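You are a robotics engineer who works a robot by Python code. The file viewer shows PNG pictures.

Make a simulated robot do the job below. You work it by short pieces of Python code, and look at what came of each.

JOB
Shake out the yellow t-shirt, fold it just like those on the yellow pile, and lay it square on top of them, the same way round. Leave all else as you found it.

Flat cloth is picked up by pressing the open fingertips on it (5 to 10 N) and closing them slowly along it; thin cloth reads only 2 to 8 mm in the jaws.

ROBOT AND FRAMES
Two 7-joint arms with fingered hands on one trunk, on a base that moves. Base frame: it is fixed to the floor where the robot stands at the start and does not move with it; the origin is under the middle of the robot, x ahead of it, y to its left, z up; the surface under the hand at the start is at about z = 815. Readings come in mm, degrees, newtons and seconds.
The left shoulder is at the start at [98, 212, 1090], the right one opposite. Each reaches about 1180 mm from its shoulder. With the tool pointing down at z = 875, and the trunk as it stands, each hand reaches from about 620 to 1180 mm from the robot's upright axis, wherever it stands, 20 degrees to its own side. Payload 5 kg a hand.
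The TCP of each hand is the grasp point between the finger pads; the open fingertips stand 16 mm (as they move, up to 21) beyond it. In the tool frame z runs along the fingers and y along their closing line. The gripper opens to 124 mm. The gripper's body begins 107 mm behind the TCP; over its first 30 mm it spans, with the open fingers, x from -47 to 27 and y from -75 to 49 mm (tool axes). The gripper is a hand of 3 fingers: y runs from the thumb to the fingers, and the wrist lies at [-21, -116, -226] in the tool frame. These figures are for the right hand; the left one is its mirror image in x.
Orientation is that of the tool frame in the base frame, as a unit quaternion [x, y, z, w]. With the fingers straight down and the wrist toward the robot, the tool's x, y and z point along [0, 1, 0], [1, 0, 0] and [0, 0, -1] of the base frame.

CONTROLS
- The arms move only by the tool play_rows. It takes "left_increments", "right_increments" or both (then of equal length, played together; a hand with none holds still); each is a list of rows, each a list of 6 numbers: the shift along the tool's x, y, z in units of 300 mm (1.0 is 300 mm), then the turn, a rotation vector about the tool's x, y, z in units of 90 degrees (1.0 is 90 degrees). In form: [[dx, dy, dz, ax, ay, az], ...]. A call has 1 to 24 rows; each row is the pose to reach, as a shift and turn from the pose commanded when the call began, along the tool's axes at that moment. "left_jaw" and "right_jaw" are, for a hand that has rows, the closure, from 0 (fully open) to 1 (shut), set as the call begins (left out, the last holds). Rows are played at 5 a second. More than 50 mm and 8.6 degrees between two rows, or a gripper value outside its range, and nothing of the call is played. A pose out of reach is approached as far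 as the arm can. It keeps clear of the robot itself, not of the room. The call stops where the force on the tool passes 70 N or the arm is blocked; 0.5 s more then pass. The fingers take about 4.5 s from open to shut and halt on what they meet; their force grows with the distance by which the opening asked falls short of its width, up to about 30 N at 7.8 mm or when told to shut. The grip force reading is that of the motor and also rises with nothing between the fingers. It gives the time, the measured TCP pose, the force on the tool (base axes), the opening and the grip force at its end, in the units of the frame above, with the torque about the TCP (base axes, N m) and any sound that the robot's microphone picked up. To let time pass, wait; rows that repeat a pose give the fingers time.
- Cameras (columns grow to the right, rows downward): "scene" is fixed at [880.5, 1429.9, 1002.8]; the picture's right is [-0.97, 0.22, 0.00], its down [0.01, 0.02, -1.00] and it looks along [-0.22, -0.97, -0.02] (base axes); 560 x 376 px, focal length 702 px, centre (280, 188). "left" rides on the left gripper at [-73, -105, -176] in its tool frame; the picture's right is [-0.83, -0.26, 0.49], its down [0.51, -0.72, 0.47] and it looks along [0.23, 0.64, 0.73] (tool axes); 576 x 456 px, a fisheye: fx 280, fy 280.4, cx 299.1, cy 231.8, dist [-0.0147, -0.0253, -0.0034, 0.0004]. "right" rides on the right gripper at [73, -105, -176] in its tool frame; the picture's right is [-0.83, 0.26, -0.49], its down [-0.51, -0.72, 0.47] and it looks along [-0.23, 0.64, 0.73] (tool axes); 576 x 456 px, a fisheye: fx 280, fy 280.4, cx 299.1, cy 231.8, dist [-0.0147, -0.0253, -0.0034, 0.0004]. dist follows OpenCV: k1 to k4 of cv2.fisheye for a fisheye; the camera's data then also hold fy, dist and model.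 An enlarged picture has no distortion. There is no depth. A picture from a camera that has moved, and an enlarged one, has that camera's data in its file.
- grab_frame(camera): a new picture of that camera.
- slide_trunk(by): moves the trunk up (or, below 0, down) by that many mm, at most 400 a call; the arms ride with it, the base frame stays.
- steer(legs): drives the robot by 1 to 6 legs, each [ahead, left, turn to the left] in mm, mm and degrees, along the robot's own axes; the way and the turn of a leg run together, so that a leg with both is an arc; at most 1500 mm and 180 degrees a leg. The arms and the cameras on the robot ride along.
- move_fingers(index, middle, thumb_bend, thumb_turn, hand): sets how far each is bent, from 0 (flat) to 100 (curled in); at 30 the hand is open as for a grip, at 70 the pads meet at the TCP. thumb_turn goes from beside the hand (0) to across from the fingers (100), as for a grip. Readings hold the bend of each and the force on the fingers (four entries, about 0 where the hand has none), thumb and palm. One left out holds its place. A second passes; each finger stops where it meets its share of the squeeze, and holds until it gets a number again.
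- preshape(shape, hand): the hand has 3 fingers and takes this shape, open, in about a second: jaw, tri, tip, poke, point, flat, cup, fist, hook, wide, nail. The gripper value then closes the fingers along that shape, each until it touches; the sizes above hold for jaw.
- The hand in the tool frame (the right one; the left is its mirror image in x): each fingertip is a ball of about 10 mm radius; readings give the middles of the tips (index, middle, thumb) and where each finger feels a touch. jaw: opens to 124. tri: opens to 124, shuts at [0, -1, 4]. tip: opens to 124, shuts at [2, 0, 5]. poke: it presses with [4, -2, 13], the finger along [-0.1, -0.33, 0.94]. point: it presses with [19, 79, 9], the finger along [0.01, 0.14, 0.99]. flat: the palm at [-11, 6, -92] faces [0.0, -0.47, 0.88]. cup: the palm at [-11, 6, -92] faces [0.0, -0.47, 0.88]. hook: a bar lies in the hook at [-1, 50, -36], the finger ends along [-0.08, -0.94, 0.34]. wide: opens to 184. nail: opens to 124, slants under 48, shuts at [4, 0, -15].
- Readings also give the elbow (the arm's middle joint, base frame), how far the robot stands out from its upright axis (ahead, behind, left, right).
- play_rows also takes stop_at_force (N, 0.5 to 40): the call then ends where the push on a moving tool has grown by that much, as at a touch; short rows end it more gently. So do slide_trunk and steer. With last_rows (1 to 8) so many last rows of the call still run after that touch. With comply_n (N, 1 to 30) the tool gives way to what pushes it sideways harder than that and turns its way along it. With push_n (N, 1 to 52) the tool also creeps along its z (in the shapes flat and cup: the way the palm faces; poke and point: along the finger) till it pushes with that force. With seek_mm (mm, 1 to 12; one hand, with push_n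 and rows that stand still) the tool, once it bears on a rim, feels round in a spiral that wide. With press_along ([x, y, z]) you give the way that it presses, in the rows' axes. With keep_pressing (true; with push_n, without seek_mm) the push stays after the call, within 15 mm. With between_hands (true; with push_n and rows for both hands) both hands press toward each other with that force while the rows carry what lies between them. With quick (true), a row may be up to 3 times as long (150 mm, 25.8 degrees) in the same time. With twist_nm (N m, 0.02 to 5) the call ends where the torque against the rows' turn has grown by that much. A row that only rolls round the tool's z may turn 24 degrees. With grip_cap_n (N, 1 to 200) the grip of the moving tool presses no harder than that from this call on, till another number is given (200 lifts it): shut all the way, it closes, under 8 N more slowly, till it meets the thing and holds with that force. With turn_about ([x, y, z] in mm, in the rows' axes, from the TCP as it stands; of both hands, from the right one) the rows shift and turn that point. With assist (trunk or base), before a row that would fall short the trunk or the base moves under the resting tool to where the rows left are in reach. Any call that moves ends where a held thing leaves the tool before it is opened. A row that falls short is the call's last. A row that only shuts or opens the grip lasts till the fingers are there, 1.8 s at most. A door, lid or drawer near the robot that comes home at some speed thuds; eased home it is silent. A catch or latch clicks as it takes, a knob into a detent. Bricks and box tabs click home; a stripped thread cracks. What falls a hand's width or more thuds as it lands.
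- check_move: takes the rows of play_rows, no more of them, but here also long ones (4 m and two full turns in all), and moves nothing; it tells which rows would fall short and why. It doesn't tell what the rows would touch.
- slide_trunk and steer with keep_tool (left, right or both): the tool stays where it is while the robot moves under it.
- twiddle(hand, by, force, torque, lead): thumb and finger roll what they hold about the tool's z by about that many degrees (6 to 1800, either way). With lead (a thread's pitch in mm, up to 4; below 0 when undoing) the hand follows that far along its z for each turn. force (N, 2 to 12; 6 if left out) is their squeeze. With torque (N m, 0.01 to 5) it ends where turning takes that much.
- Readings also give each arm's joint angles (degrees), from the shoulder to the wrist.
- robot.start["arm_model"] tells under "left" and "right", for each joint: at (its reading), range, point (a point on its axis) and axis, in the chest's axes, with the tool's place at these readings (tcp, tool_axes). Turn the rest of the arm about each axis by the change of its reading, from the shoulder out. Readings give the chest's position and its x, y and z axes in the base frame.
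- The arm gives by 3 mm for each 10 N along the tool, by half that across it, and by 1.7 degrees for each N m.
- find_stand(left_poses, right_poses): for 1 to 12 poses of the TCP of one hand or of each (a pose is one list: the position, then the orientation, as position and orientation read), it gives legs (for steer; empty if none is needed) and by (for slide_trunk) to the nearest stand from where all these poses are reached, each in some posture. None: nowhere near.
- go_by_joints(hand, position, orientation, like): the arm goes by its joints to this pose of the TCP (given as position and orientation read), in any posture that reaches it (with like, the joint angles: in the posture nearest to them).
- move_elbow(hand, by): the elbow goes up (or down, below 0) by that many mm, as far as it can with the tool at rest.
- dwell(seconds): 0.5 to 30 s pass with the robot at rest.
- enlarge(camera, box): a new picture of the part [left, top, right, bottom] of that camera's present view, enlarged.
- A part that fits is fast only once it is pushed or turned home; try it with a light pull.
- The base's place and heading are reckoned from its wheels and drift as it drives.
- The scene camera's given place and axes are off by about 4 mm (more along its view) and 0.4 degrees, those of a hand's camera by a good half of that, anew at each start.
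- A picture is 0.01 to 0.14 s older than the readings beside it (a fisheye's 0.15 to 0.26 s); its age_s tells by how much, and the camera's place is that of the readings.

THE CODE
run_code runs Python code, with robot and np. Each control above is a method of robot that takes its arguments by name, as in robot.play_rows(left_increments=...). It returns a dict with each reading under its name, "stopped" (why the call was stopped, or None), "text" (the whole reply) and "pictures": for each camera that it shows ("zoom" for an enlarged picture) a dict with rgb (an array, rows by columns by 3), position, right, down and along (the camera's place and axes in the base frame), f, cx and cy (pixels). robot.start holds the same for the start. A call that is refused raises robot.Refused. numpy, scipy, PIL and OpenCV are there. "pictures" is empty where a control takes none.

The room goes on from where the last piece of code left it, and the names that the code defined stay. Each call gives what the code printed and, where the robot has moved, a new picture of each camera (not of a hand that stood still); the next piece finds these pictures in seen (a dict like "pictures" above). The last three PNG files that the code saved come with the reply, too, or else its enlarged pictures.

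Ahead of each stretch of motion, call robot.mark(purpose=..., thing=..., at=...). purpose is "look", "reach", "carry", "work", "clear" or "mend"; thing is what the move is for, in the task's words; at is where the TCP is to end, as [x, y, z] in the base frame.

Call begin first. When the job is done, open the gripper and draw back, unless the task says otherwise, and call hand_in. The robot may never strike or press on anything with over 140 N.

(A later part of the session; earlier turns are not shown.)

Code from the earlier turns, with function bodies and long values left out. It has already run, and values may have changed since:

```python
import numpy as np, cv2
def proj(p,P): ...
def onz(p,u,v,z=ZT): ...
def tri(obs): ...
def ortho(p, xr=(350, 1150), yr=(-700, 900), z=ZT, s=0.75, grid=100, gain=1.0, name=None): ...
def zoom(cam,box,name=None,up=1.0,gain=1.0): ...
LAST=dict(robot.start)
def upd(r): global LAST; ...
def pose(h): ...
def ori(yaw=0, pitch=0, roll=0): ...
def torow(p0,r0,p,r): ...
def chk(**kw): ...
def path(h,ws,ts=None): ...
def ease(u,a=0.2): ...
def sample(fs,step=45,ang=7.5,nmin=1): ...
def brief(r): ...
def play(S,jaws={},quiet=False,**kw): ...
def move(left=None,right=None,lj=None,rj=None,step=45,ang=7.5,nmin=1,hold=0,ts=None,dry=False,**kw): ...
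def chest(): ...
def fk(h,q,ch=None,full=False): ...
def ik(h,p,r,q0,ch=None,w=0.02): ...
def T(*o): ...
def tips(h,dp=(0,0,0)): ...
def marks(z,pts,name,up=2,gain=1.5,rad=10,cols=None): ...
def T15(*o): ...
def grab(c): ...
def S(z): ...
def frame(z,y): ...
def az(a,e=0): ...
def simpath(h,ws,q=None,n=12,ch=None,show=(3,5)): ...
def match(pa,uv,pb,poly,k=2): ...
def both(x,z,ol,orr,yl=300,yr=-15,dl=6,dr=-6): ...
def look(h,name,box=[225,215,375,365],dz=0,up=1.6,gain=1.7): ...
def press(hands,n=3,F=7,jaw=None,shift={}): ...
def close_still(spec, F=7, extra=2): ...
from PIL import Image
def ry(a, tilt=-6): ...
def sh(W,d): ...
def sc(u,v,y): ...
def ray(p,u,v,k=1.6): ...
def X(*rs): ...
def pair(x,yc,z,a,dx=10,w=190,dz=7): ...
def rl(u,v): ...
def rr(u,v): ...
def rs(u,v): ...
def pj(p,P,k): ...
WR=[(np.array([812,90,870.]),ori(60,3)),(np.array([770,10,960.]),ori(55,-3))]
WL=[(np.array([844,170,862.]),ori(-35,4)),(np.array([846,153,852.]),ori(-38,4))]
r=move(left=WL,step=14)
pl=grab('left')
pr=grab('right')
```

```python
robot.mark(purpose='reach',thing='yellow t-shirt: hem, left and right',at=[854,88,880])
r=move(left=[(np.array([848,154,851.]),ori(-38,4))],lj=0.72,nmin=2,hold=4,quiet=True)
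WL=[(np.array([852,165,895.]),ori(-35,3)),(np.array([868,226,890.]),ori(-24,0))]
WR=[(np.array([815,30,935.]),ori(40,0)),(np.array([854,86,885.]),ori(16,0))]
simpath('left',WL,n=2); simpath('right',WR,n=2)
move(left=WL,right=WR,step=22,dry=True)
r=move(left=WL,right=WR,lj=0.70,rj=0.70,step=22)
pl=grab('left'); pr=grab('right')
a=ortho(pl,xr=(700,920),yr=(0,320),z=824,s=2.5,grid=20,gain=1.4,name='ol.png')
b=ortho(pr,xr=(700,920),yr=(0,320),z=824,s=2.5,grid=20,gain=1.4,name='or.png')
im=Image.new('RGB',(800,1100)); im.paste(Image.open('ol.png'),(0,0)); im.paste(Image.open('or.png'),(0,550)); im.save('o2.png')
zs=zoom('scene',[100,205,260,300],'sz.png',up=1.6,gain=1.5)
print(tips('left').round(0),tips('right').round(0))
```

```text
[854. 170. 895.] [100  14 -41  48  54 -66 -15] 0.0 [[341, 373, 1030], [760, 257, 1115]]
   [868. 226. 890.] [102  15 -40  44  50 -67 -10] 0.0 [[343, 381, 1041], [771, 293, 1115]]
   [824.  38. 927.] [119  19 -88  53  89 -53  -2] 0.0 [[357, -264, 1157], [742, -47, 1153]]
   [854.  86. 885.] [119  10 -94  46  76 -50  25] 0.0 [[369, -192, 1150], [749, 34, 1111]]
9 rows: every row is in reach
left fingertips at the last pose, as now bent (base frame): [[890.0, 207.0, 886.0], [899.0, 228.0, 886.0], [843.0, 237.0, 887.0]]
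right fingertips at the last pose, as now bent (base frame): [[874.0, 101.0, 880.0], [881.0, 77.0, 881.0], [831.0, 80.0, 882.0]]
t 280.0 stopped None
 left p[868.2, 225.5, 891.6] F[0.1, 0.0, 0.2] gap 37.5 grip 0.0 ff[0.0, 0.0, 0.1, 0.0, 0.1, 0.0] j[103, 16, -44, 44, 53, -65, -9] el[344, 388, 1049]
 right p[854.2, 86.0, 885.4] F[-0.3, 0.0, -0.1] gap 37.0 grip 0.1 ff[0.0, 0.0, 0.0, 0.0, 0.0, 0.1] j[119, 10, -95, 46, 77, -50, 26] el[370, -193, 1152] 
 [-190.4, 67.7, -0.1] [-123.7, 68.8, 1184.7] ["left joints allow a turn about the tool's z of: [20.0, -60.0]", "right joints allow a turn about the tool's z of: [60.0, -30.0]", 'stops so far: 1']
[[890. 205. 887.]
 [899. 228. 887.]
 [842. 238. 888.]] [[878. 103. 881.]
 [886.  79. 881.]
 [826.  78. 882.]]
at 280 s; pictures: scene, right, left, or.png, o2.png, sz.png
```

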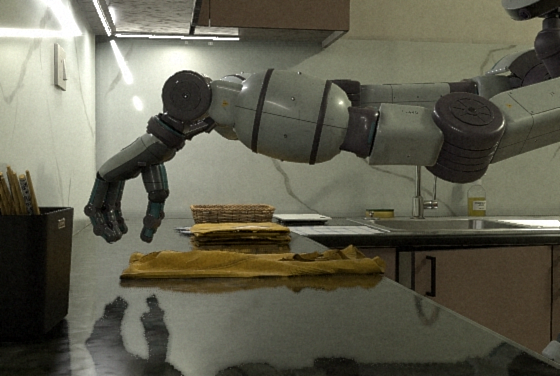

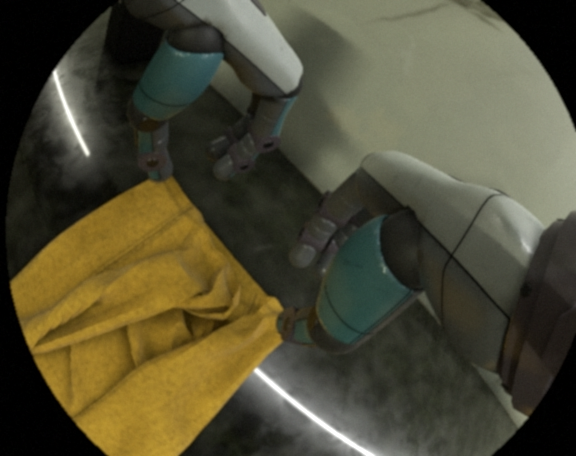

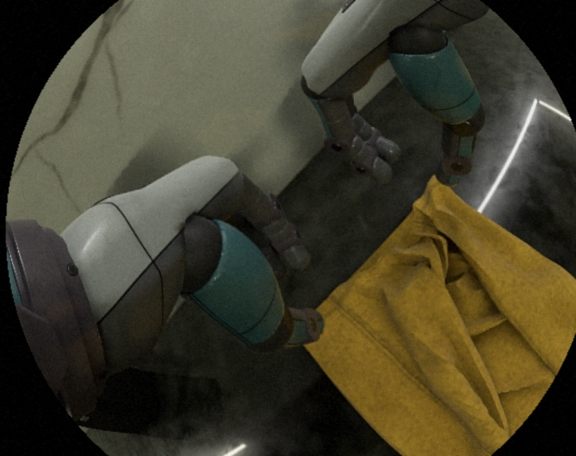

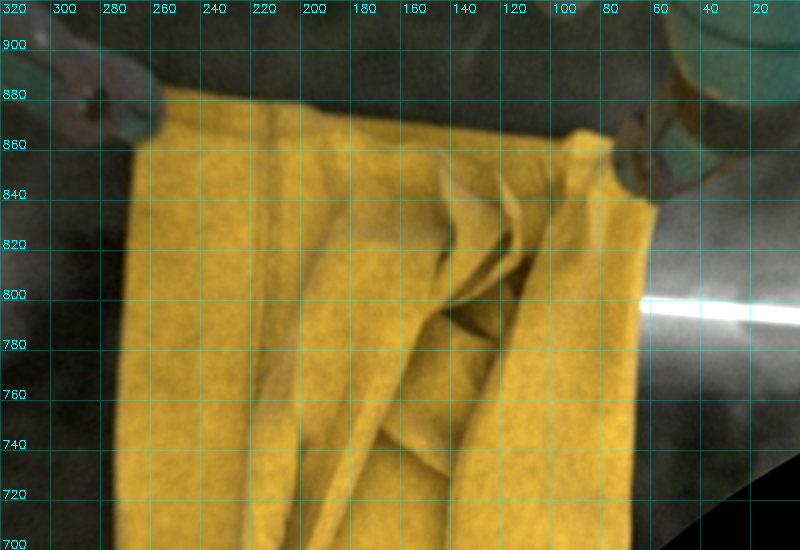

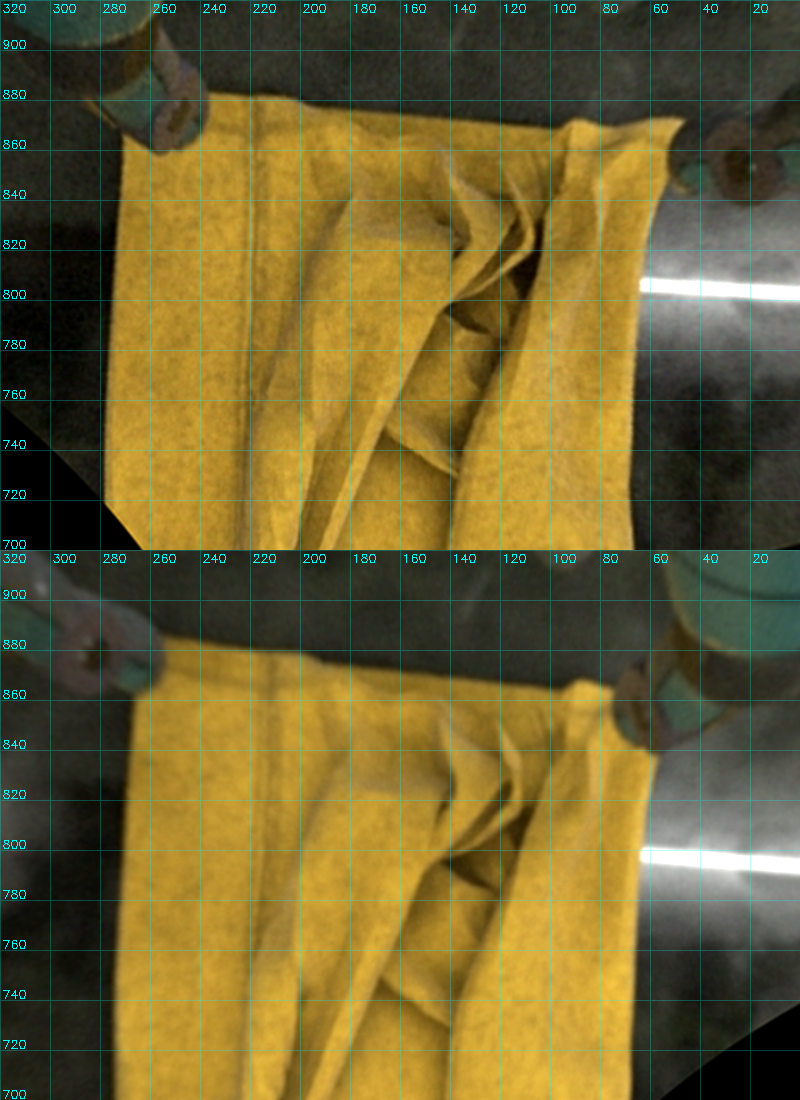

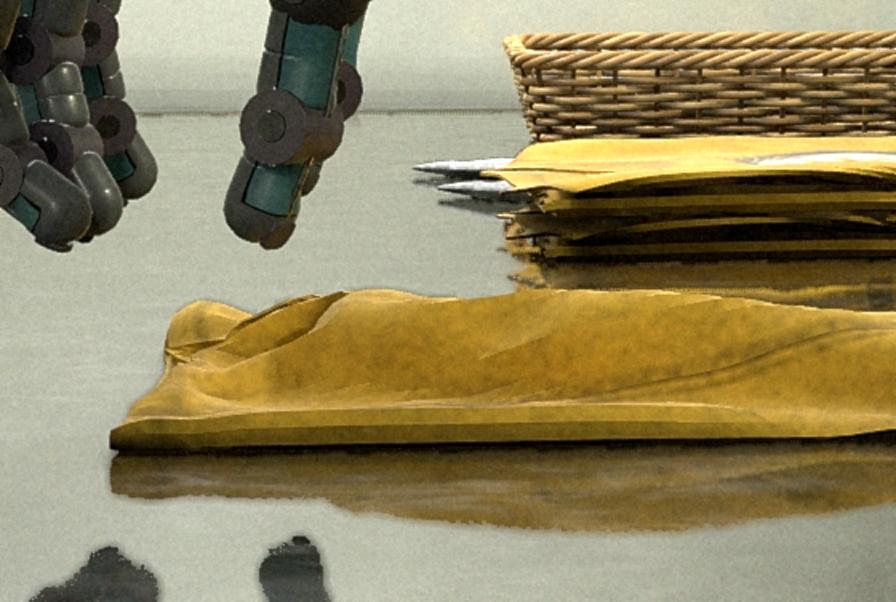

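```python
WL=[(np.array([868,213,840.]),ori(-22,-1))]
WR=[(np.array([856,85,833.]),ori(14,-1))]
move(left=WL,right=WR,nmin=4,dry=True)
robot.mark(purpose='reach',thing='yellow t-shirt: hem, left and right',at=[856,85,829])
r=move(left=WL,right=WR,lj=0.66,rj=0.66,nmin=4,quiet=True)
r=press(['left','right'],n=5,F=7)
print(tips('left').round(0),tips('right').round(0),LAST.get('left_touch'),LAST.get('right_touch'))
look('left','ll.png',dz=0); look('right','lr.png',dz=0)
```

```text
4 rows: every row is in reach
left fingertips at the last pose, as now bent (base frame): [[890.0, 195.0, 833.0], [899.0, 217.0, 833.0], [841.0, 224.0, 836.0]]
right fingertips at the last pose, as now bent (base frame): [[881.0, 101.0, 827.0], [887.0, 76.0, 827.0], [828.0, 78.0, 830.0]]
t 282.5 stopped None
 left p[867.7, 212.7, 835.0] F[0.6, 1.1, 6.8] gap 41.8 grip 0.0 ff[5.9, 0.0, 0.1, 0.0, 0.0, 0.0] j[100, 14, -45, 41, 51, -61, -7] el[341, 371, 1028]
 right p[855.1, 85.2, 827.5] F[1.1, 0.1, 6.2] gap 42.2 grip 0.1 ff[1.7, 0.0, 0.0, 0.0, 0.0, 0.0] j[116, 8, -97, 41, 76, -48, 27] el[369, -171, 1123] 
 [-190.4, 67.8, -0.1] [-125.5, 68.9, 1185.7] ["left joints allow a turn about the tool's z of: [20.0, -50.0]", "right joints allow a turn about the tool's z of: [40.0, -30.0]", 'stops so far: 1']
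[[-7.0, 30.4, 4.9], [15.2, 31.4, 4.6], [-0.8, -32.1, 4.4]] [[9.2, 31.2, 5.1], [-16.2, 30.2, 4.1], [1.1, -32.0, 2.9]]
[[893. 195. 830.]
 [902. 215. 830.]
 [838. 224. 831.]] [[883. 102. 822.]
 [888.  77. 823.]
 [824.  79. 825.]] [[-12.9, 31.2, 16.4], None, None] [[14.0, 31.9, 16.2], None, None]
at 283 s; pictures: scene, right, left, ll.png, lr.png
```

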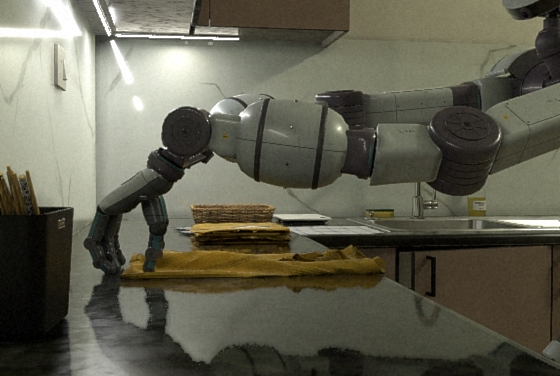

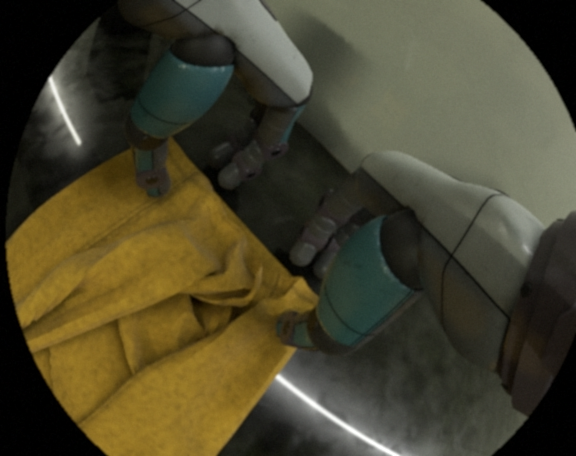

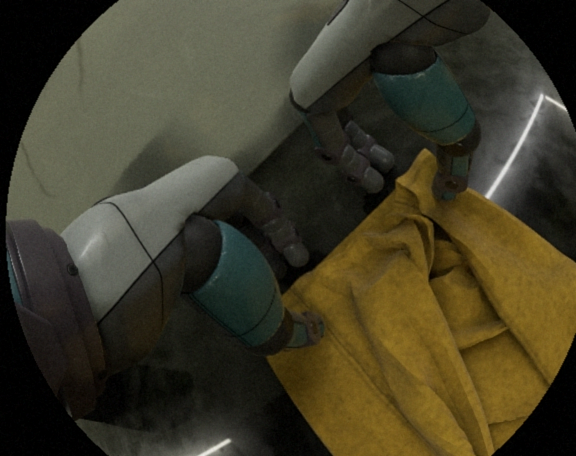

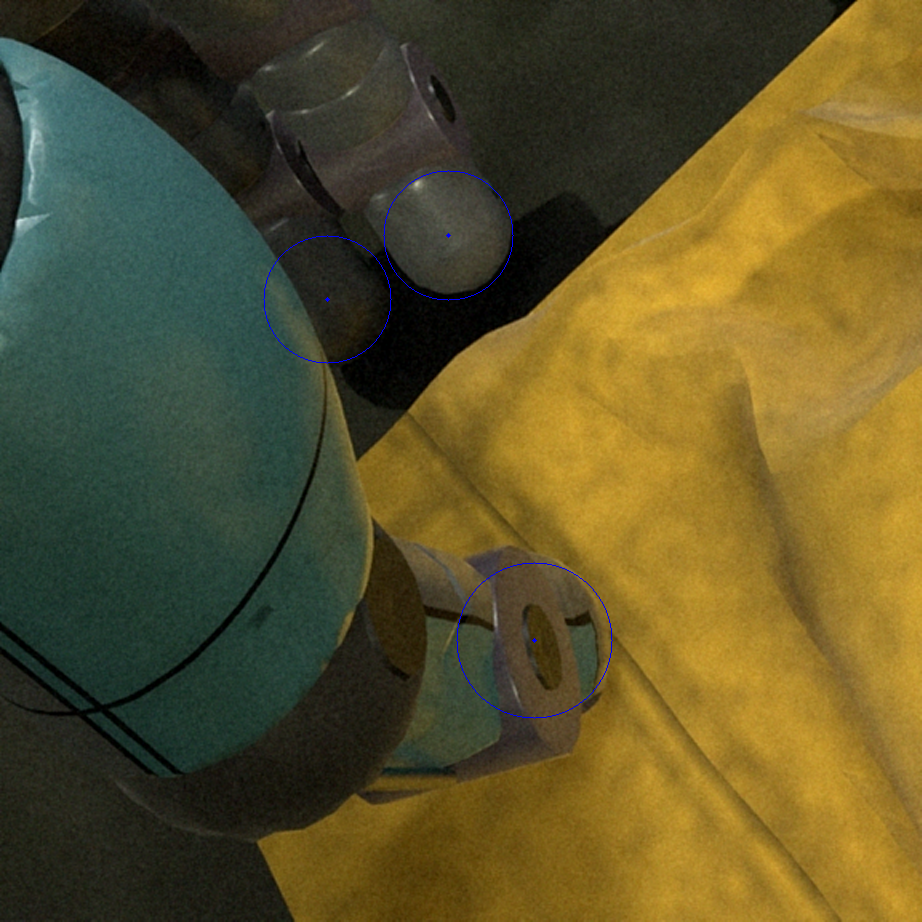

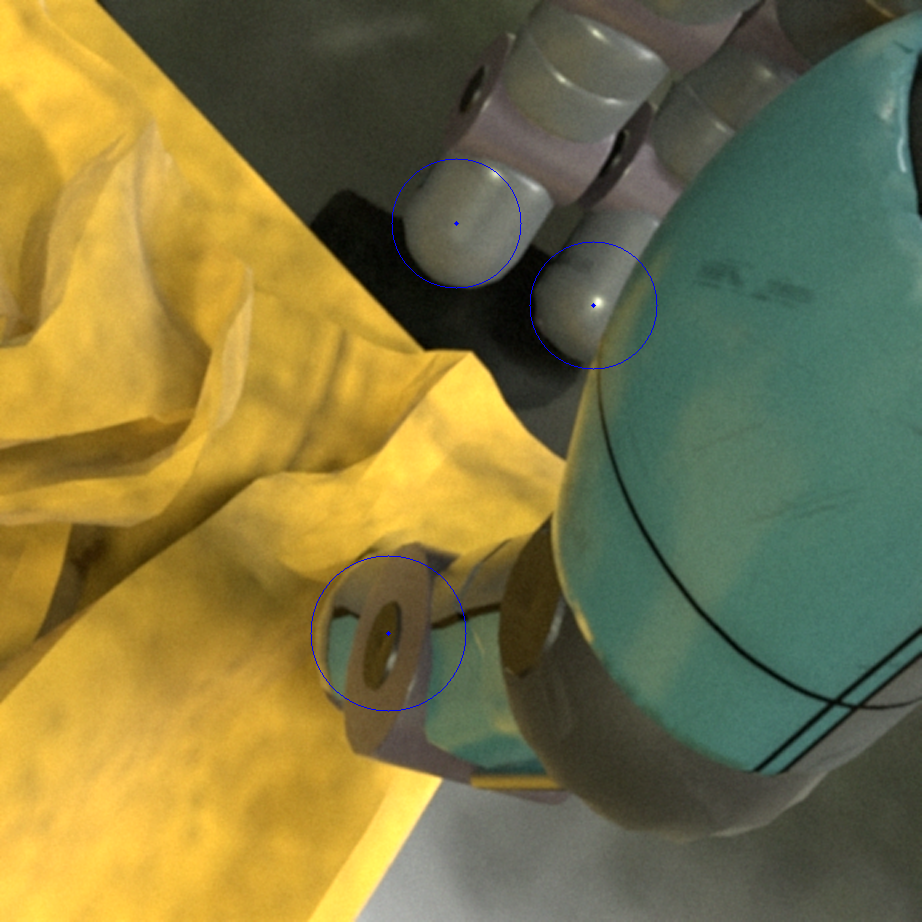

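```python
robot.mark(purpose='work',thing='yellow t-shirt: pinch the hem',at=[832,80,829])
r=close_still({'left':'thumb','right':'thumb'})
print(pose('left')[0],pose('right')[0])
look('left','ll.png',dz=0); look('right','lr.png',dz=0)
zs=zoom('scene',[100,205,260,300],'sz.png',up=1.6,gain=1.5)
```

```text
t 285.3 stopped None
 left p[848.1, 219.5, 835.1] F[-0.8, -1.0, 6.4] gap 0.0 grip 29.1 ff[0.3, 0.1, 0.1, 0.0, 0.0, 0.0] j[98, 17, -45, 49, 50, -64, -4] el[329, 397, 1010]
 right p[835.8, 80.8, 828.0] F[0.6, 0.9, 6.8] gap 0.0 grip 29.7 ff[0.0, 0.0, 0.0, 0.0, 0.0, 0.1] j[116, 11, -98, 49, 73, -48, 32] el[366, -203, 1128] 
 [-190.5, 67.8, -0.1] [-125.6, 68.8, 1185.5] ["left joints allow a turn about the tool's z of: [30.0, -60.0]", "right joints allow a turn about the tool's z of: [60.0, -40.0]", 'stops so far: 1']
[[-9.6, 5.9, 6.2], [18.0, -0.7, 2.7], [0.5, -10.9, 4.3]] [[8.0, 6.4, 6.2], [-13.8, 3.8, 4.4], [-0.9, -11.7, 4.5]]
[848.1 219.5 835.1] [835.8  80.8 828. ]
at 286 s; pictures: scene, right, left, ll.png, lr.png, sz.png
```

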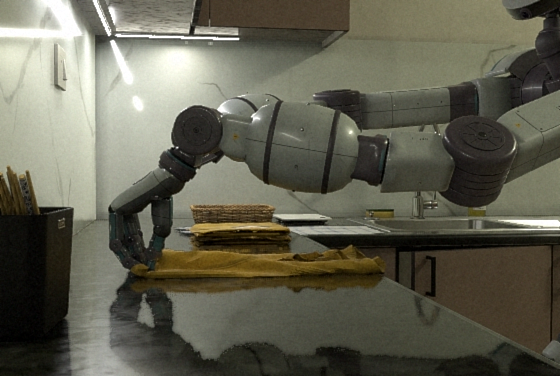

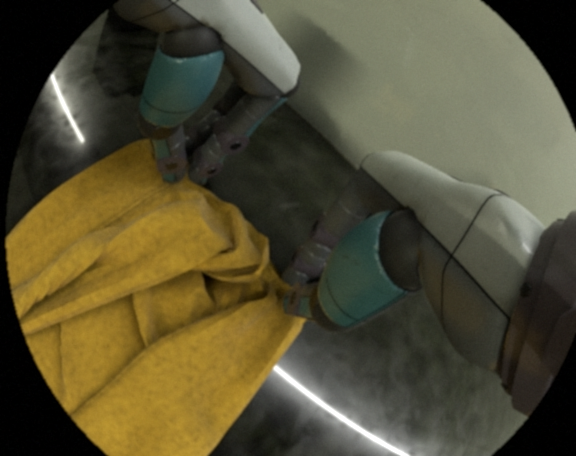

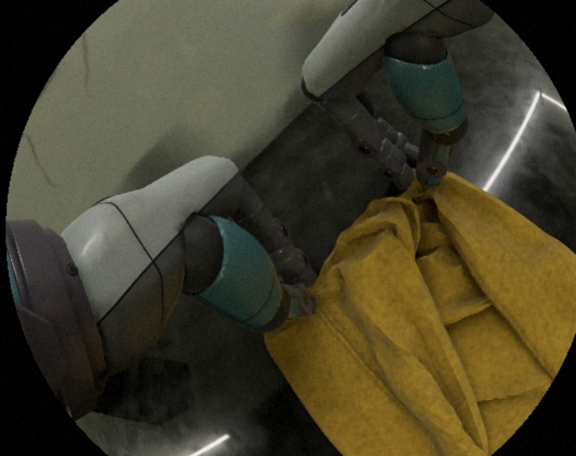

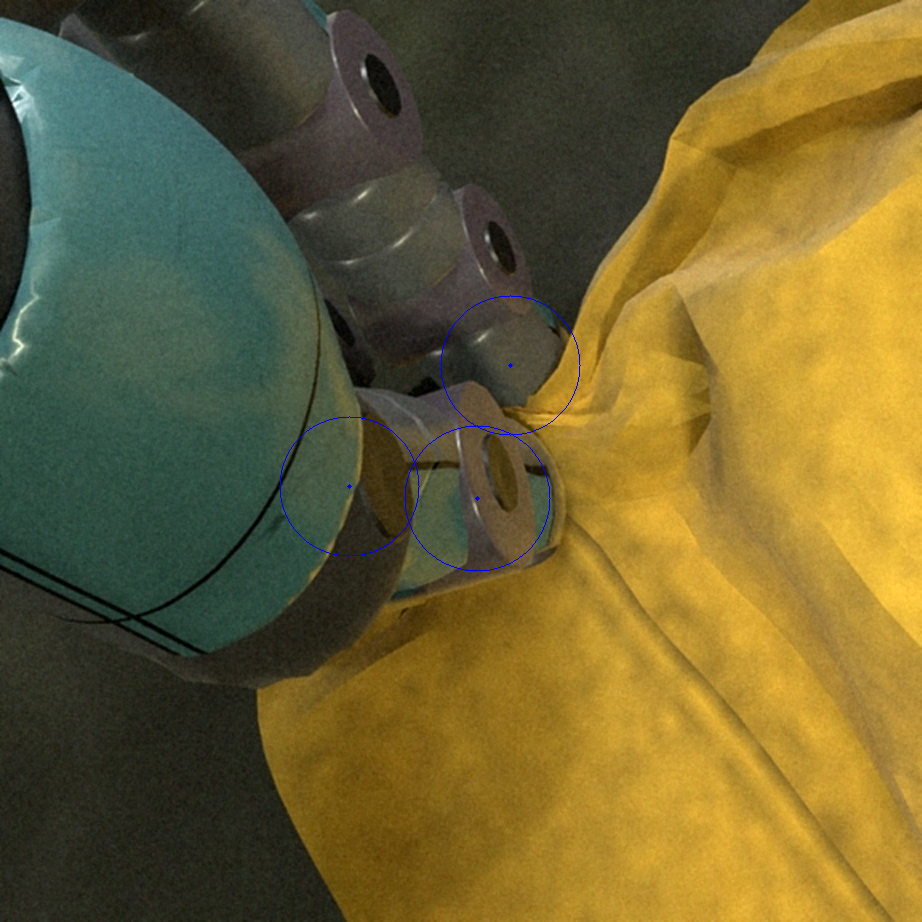

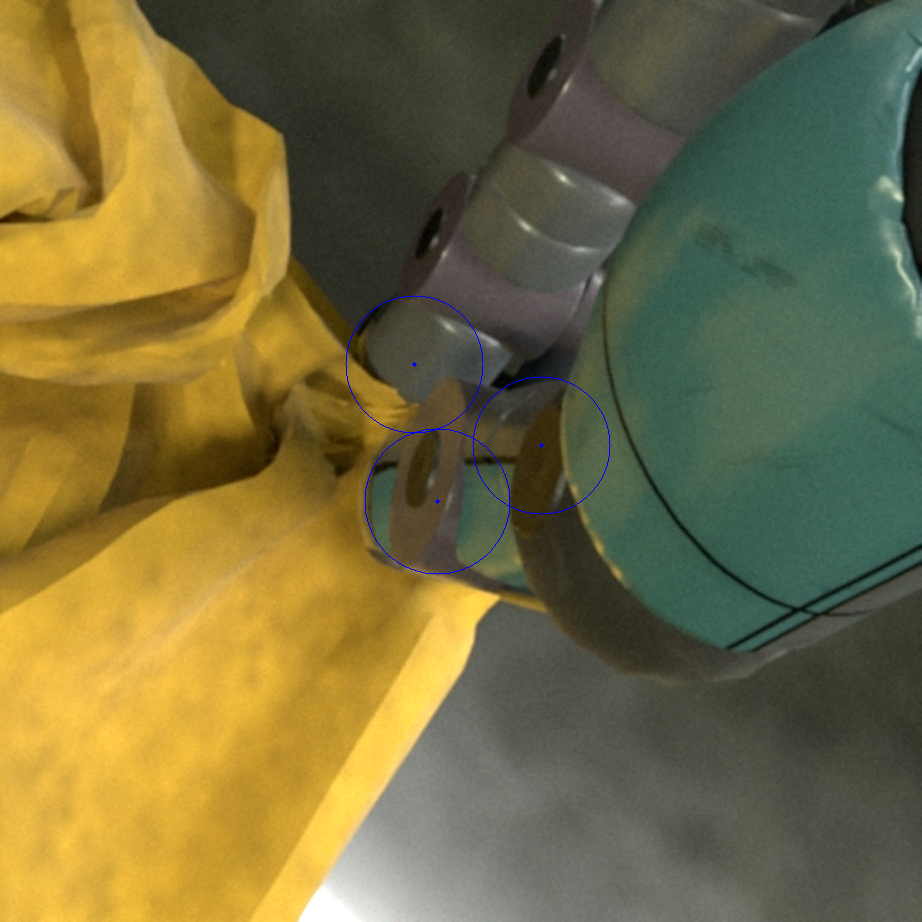

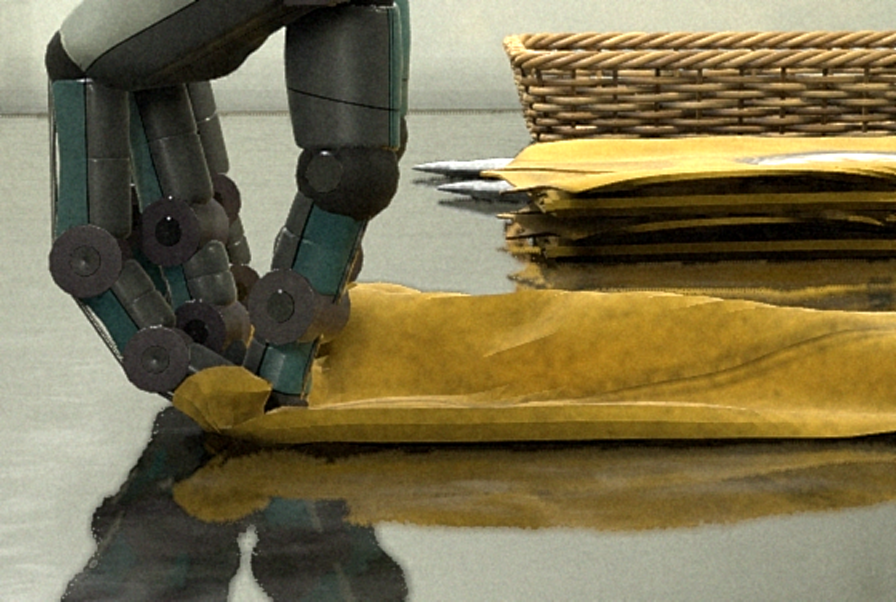

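```python
def pr2(x,y,z,a,w=139,dx=12):
    return (np.array([x+dx/2,y+w/2,z+7]),ry(a,-4.5)*ori(-22,-1)),(np.array([x-dx/2,y-w/2,z]),ry(a,-4.5)*ori(14,-1))
P=[pr2(822,152,890,8),pr2(775,155,950,18),pr2(700,161,988,28),pr2(625,167,992,37)]
P2=[pr2(555,172,965,45),pr2(500,177,915,52),pr2(468,180,868,56),pr2(420,184,860,56)]
WL=[p[0] for p in P]; WR=[p[1] for p in P]
simpath('left',WL+[p[0] for p in P2],n=10); simpath('right',WR+[p[1] for p in P2],n=10)
move(left=WL+[p[0] for p in P2],right=WR+[p[1] for p in P2],step=40,dry=True)
```

```text
[832. 221. 889.] [ 95  22 -44  63  47 -64   2] 0.0 [[308, 439, 997], [710, 285, 1103]]
   [802. 223. 936.] [ 92  28 -43  77  44 -64   9] 0.0 [[284, 482, 986], [654, 289, 1132]]
   [761. 226. 972.] [ 89  33 -42  91  40 -63  15] 0.0 [[254, 522, 973], [590, 294, 1148]]
   [709. 230. 995.] [ 84  39 -41 103  35 -61  21] 0.0 [[216, 563, 962], [519, 299, 1150]]
   [654. 235. 999.] [ 79  45 -41 115  27 -58  29] 0.0 [[171, 604, 957], [448, 305, 1130]]
   [599. 239. 992.] [ 72  51 -41 124  17 -54  38] 0.0 [[121, 638, 952], [380, 310, 1100]]
   [550. 242. 965.] [ 63  56 -41 131   2 -50  48] 0.0 [[68, 662, 945], [322, 315, 1050]]
   [510. 246. 926.] [ 50  56 -37 134 -15 -45  55] 0.0 [[10, 667, 917], [274, 319, 989]]
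   [479. 249. 878.] [ 37  54 -32 133 -32 -39  62] 0.0 [[-49, 656, 883], [239, 322, 924]]
   [426. 254. 867.] [ 27  56 -29 138 -40 -39  67] 0.0 [[-97, 666, 890], [186, 327, 911]]
   [820.  82. 882.] [120  17 -99  63  63 -49  45] 0.0 [[358, -250, 1159], [690, 37, 1096]]
   [790.  84. 929.] [123  22 -98  76  50 -51  56] 0.0 [[347, -292, 1179], [635, 41, 1126]]
   [749.  87. 965.] [124  27 -97  89  39 -57  66] 0.0 [[334, -327, 1188], [570, 45, 1142]]
   [697.  91. 988.] [124  30 -97 101  28 -64  73] 0.0 [[322, -353, 1188], [500, 51, 1143]]
   [642.  96. 992.] [124  32 -99 112  18 -71  80] 0.0 [[315, -367, 1185], [428, 57, 1124]]
   [587. 100. 985.] [ 121   33 -100  121    8  -80   84] 0.0 [[312, -373, 1164], [360, 62, 1093]]
   [538. 103. 958.] [ 115   32 -102  127   -5  -88   85] 0.0 [[310, -370, 1120], [302, 66, 1044]]
   [498. 107. 919.] [ 111   31 -107  129  -17  -95   87] 0.0 [[310, -357, 1083], [254, 70, 983]]
   [467. 110. 871.] [ 102   29 -110  128  -30  -98   86] 0.0 [[296, -350, 1023], [219, 74, 918]]
   [414. 114. 860.] [  98   28 -111  131  -36 -104   83] 0.0 [[287, -340, 989], [166, 78, 905]]
19 rows: every row is in reach
left fingertips at the last pose, as now bent (base frame): [[433.0, 244.0, 863.0], [433.0, 270.0, 866.0], [424.0, 257.0, 853.0]]
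right fingertips at the last pose, as now bent (base frame): [[423.0, 121.0, 857.0], [422.0, 100.0, 861.0], [411.0, 109.0, 845.0]]
at 286 s; pictures: scene
```

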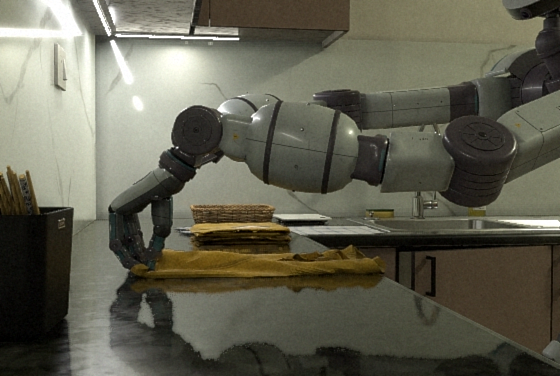

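```python
robot.mark(purpose='work',thing='yellow t-shirt: fold the hem up to the shoulders',at=[462,110,868])
r=move(left=WL,right=WR,step=24)
print(LAST['left_fingertips'],LAST['right_fingertips'])
zoom('scene',[170,150,420,300],'sz.png',up=1.6,gain=1.5)
pl=grab('left'); pr=grab('right')
Image.fromarray(pl['rgb']).resize((1152,912)).point(lambda v:min(255,v*1.4)).save('l.png')
Image.fromarray(pr['rgb']).resize((1152,912)).point(lambda v:min(255,v*1.4)).save('r.png')
```

```text
t 289.5 stopped None
 left p[633.1, 236.6, 995.0] F[0.3, -0.6, 0.2] gap 0.0 grip 30.4 ff[0.1, 0.0, 0.0, 0.0, 0.0, 0.0] j[71, 44, -34, 119, 24, -58, 27] el[149, 595, 921]
 right p[620.5, 95.6, 987.6] F[0.0, 0.2, -0.3] gap 0.0 grip 30.1 ff[0.1, 0.1, 0.1, 0.0, 0.0, 0.0] j[124, 33, -102, 116, 14, -74, 84] el[314, -371, 1190] 
 [-190.4, 67.8, -0.1] [-124.3, 69.0, 1188.8] ["left joints allow a turn about the tool's z of: [220.0, -60.0]", "right joints allow a turn about the tool's z of: [90.0, -70.0]", 'stops so far: 1']
[[-9.4, 7.4, 6.5], [18.0, -0.7, 2.7], [0.5, -10.9, 4.3]] [[8.0, 6.4, 6.2], [-13.7, 2.7, 4.9], [-0.9, -11.7, 4.5]]
at 290 s; pictures: scene, right, left, sz.png, l.png, r.png
```

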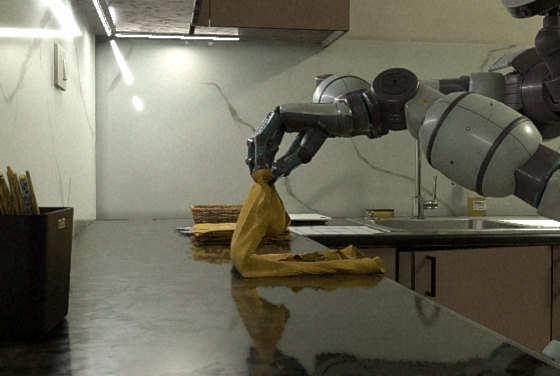

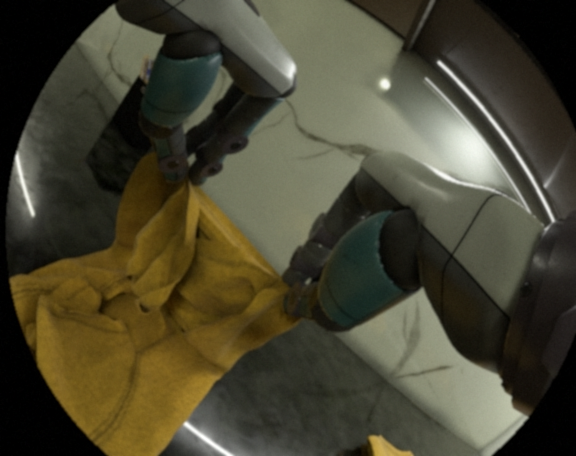

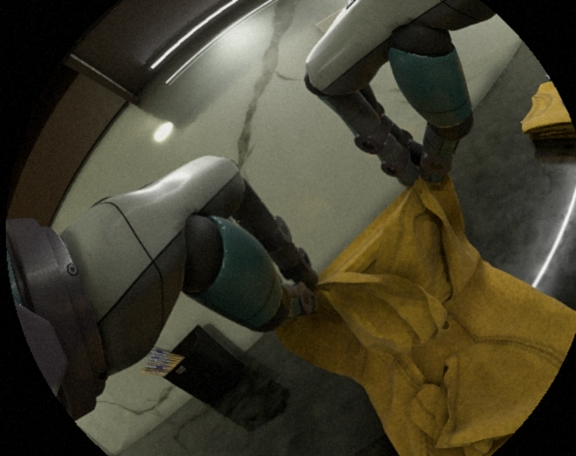

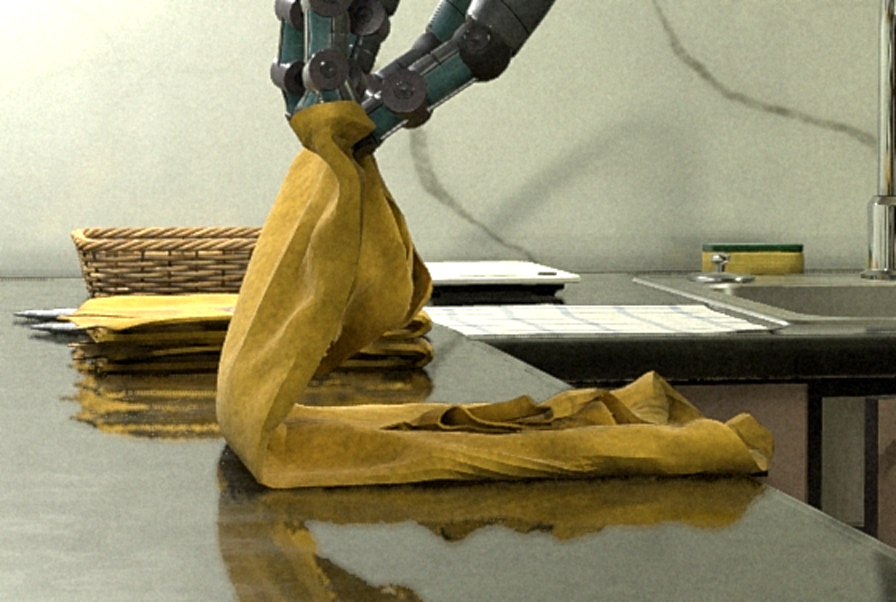

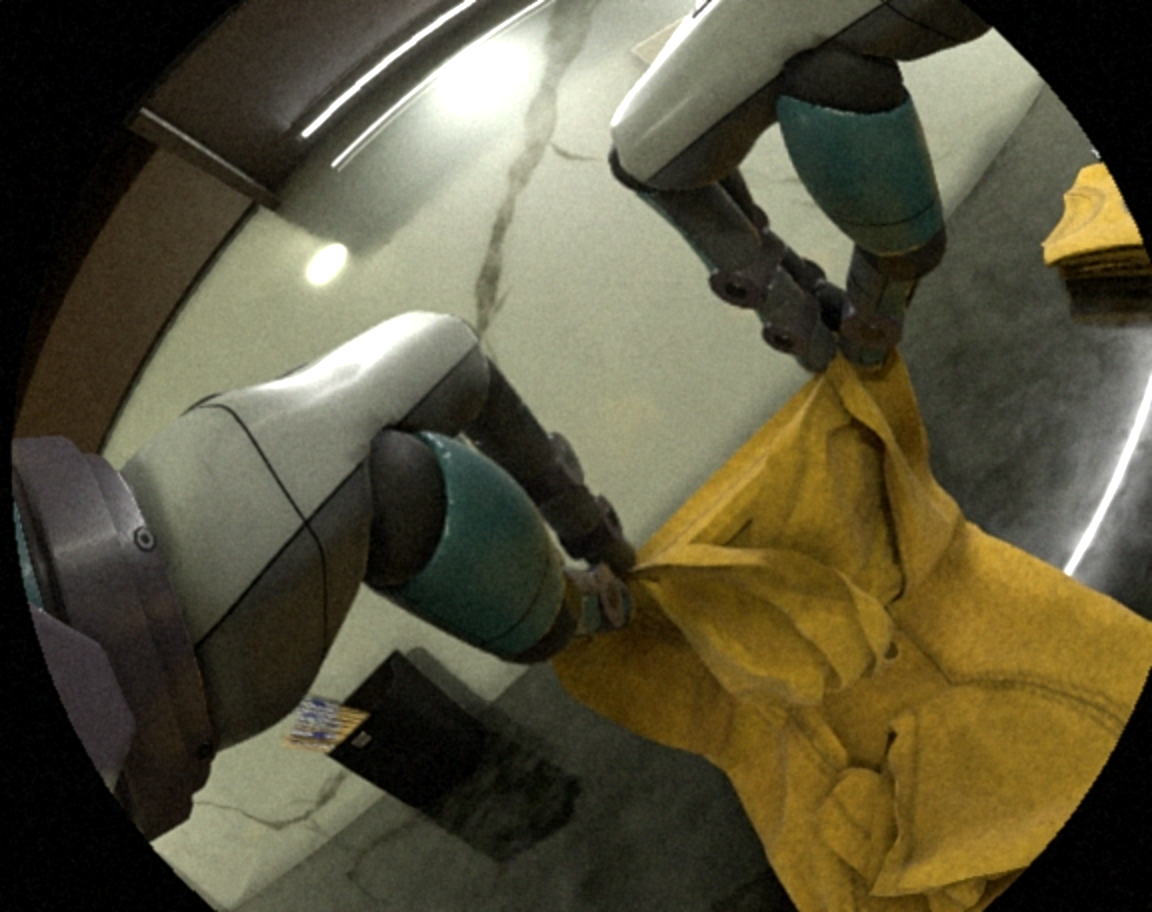

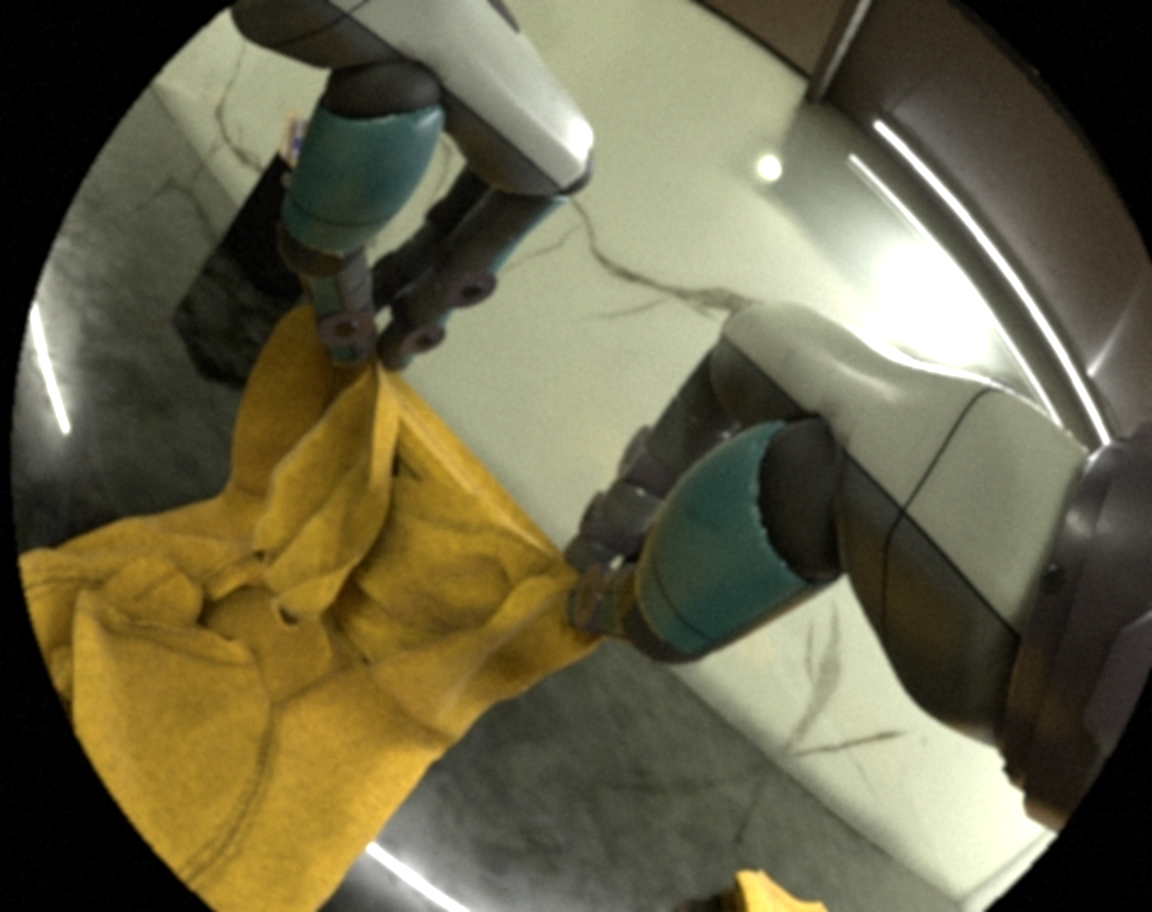

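```python
ps=grab('scene'); Ss=S(ps)
k=250/896
f=lambda u,v,y: sc(170+u*k,150+v*k,y)
print('kink L',f(268,487,278),'belly',f(218,405,170),'L shoulder',f(772,450,298),'thumb',f(368,145,240),tips('left').round(0))
a=ortho(pl,xr=(380,760),yr=(0,350),z=826,s=2,grid=50,gain=1.4,name='ol.png')
b=ortho(pr,xr=(380,760),yr=(0,350),z=826,s=2,grid=50,gain=1.4,name='or.png')
```

```text
kink L [682. 278. 800.] belly [689. 170. 824.] L shoulder [440. 298. 812.] thumb [626. 240. 958.] [[640. 225. 992.]
 [640. 254. 996.]
 [628. 241. 986.]]
at 290 s; pictures: ol.png, or.png
```

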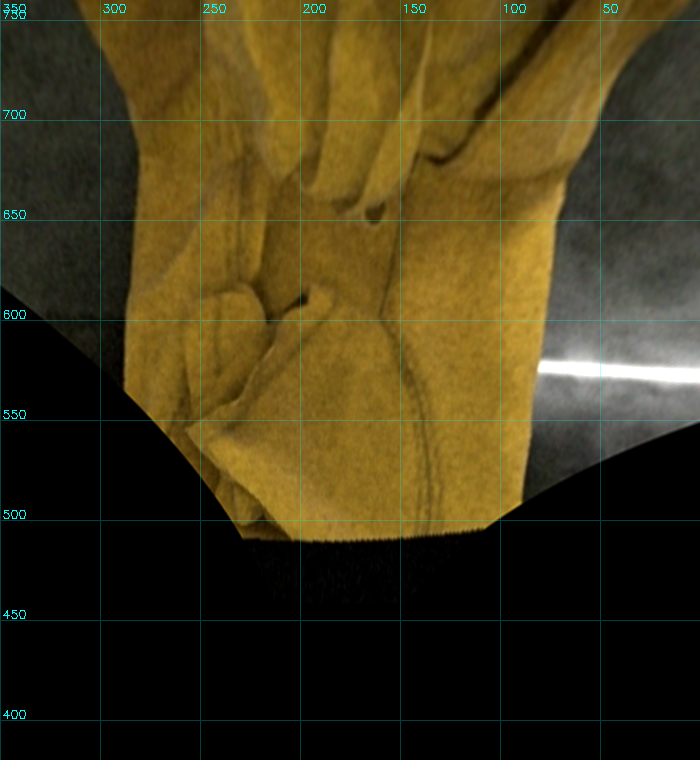

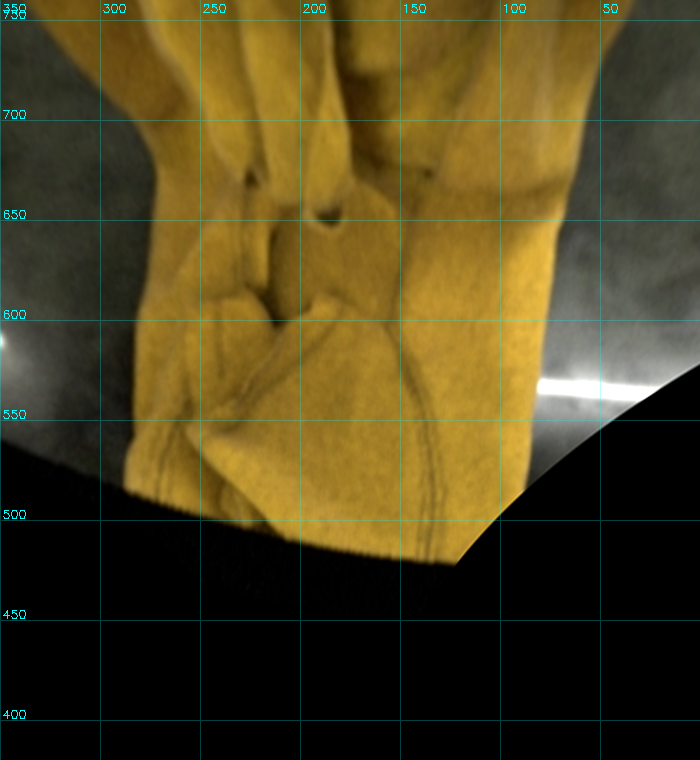

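```python
P2=[pr2(565,172,972,44),pr2(512,177,925,50),pr2(484,180,885,54)]
WL=[p[0] for p in P2]; WR=[p[1] for p in P2]
r=move(left=WL,right=WR,step=18)
print(LAST['left_fingertips'],LAST['right_fingertips'])
zs=zoom('scene',[210,170,430,318],'sz.png',up=1.6,gain=1.5)
pl=grab('left'); pr=grab('right')
Image.fromarray(pl['rgb']).resize((1152,912)).point(lambda v:min(255,v*1.6)).save('l.png')
Image.fromarray(pr['rgb']).resize((1152,912)).point(lambda v:min(255,v*1.6)).save('r.png')
```

```text
t 293.2 stopped None
 left p[489.7, 249.6, 891.3] F[0.4, -0.2, 0.1] gap 0.0 grip 29.4 ff[0.0, 0.0, 0.0, 0.0, 0.0, 0.1] j[32, 44, -20, 133, -15, -35, 39] el[-71, 602, 824]
 right p[477.7, 111.5, 885.1] F[-0.1, 0.2, 0.1] gap 0.0 grip 29.9 ff[0.0, 0.0, 0.0, 0.0, 0.0, 0.0] j[111, 27, -116, 128, -22, -100, 93] el[322, -334, 1085] 
 [-190.4, 67.8, -0.1] [-124.5, 69.1, 1188.7] ["left joints allow a turn about the tool's z of: [280.0, -50.0]", "right joints allow a turn about the tool's z of: [100.0, -120.0]", 'stops so far: 1']
[[-9.4, 7.4, 6.5], [18.0, -0.7, 2.7], [0.1, -10.0, 4.4]] [[8.0, 6.4, 6.2], [-13.7, 2.7, 4.9], [-0.9, -11.7, 4.5]]
at 293 s; pictures: scene, right, left, sz.png, l.png, r.png
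```

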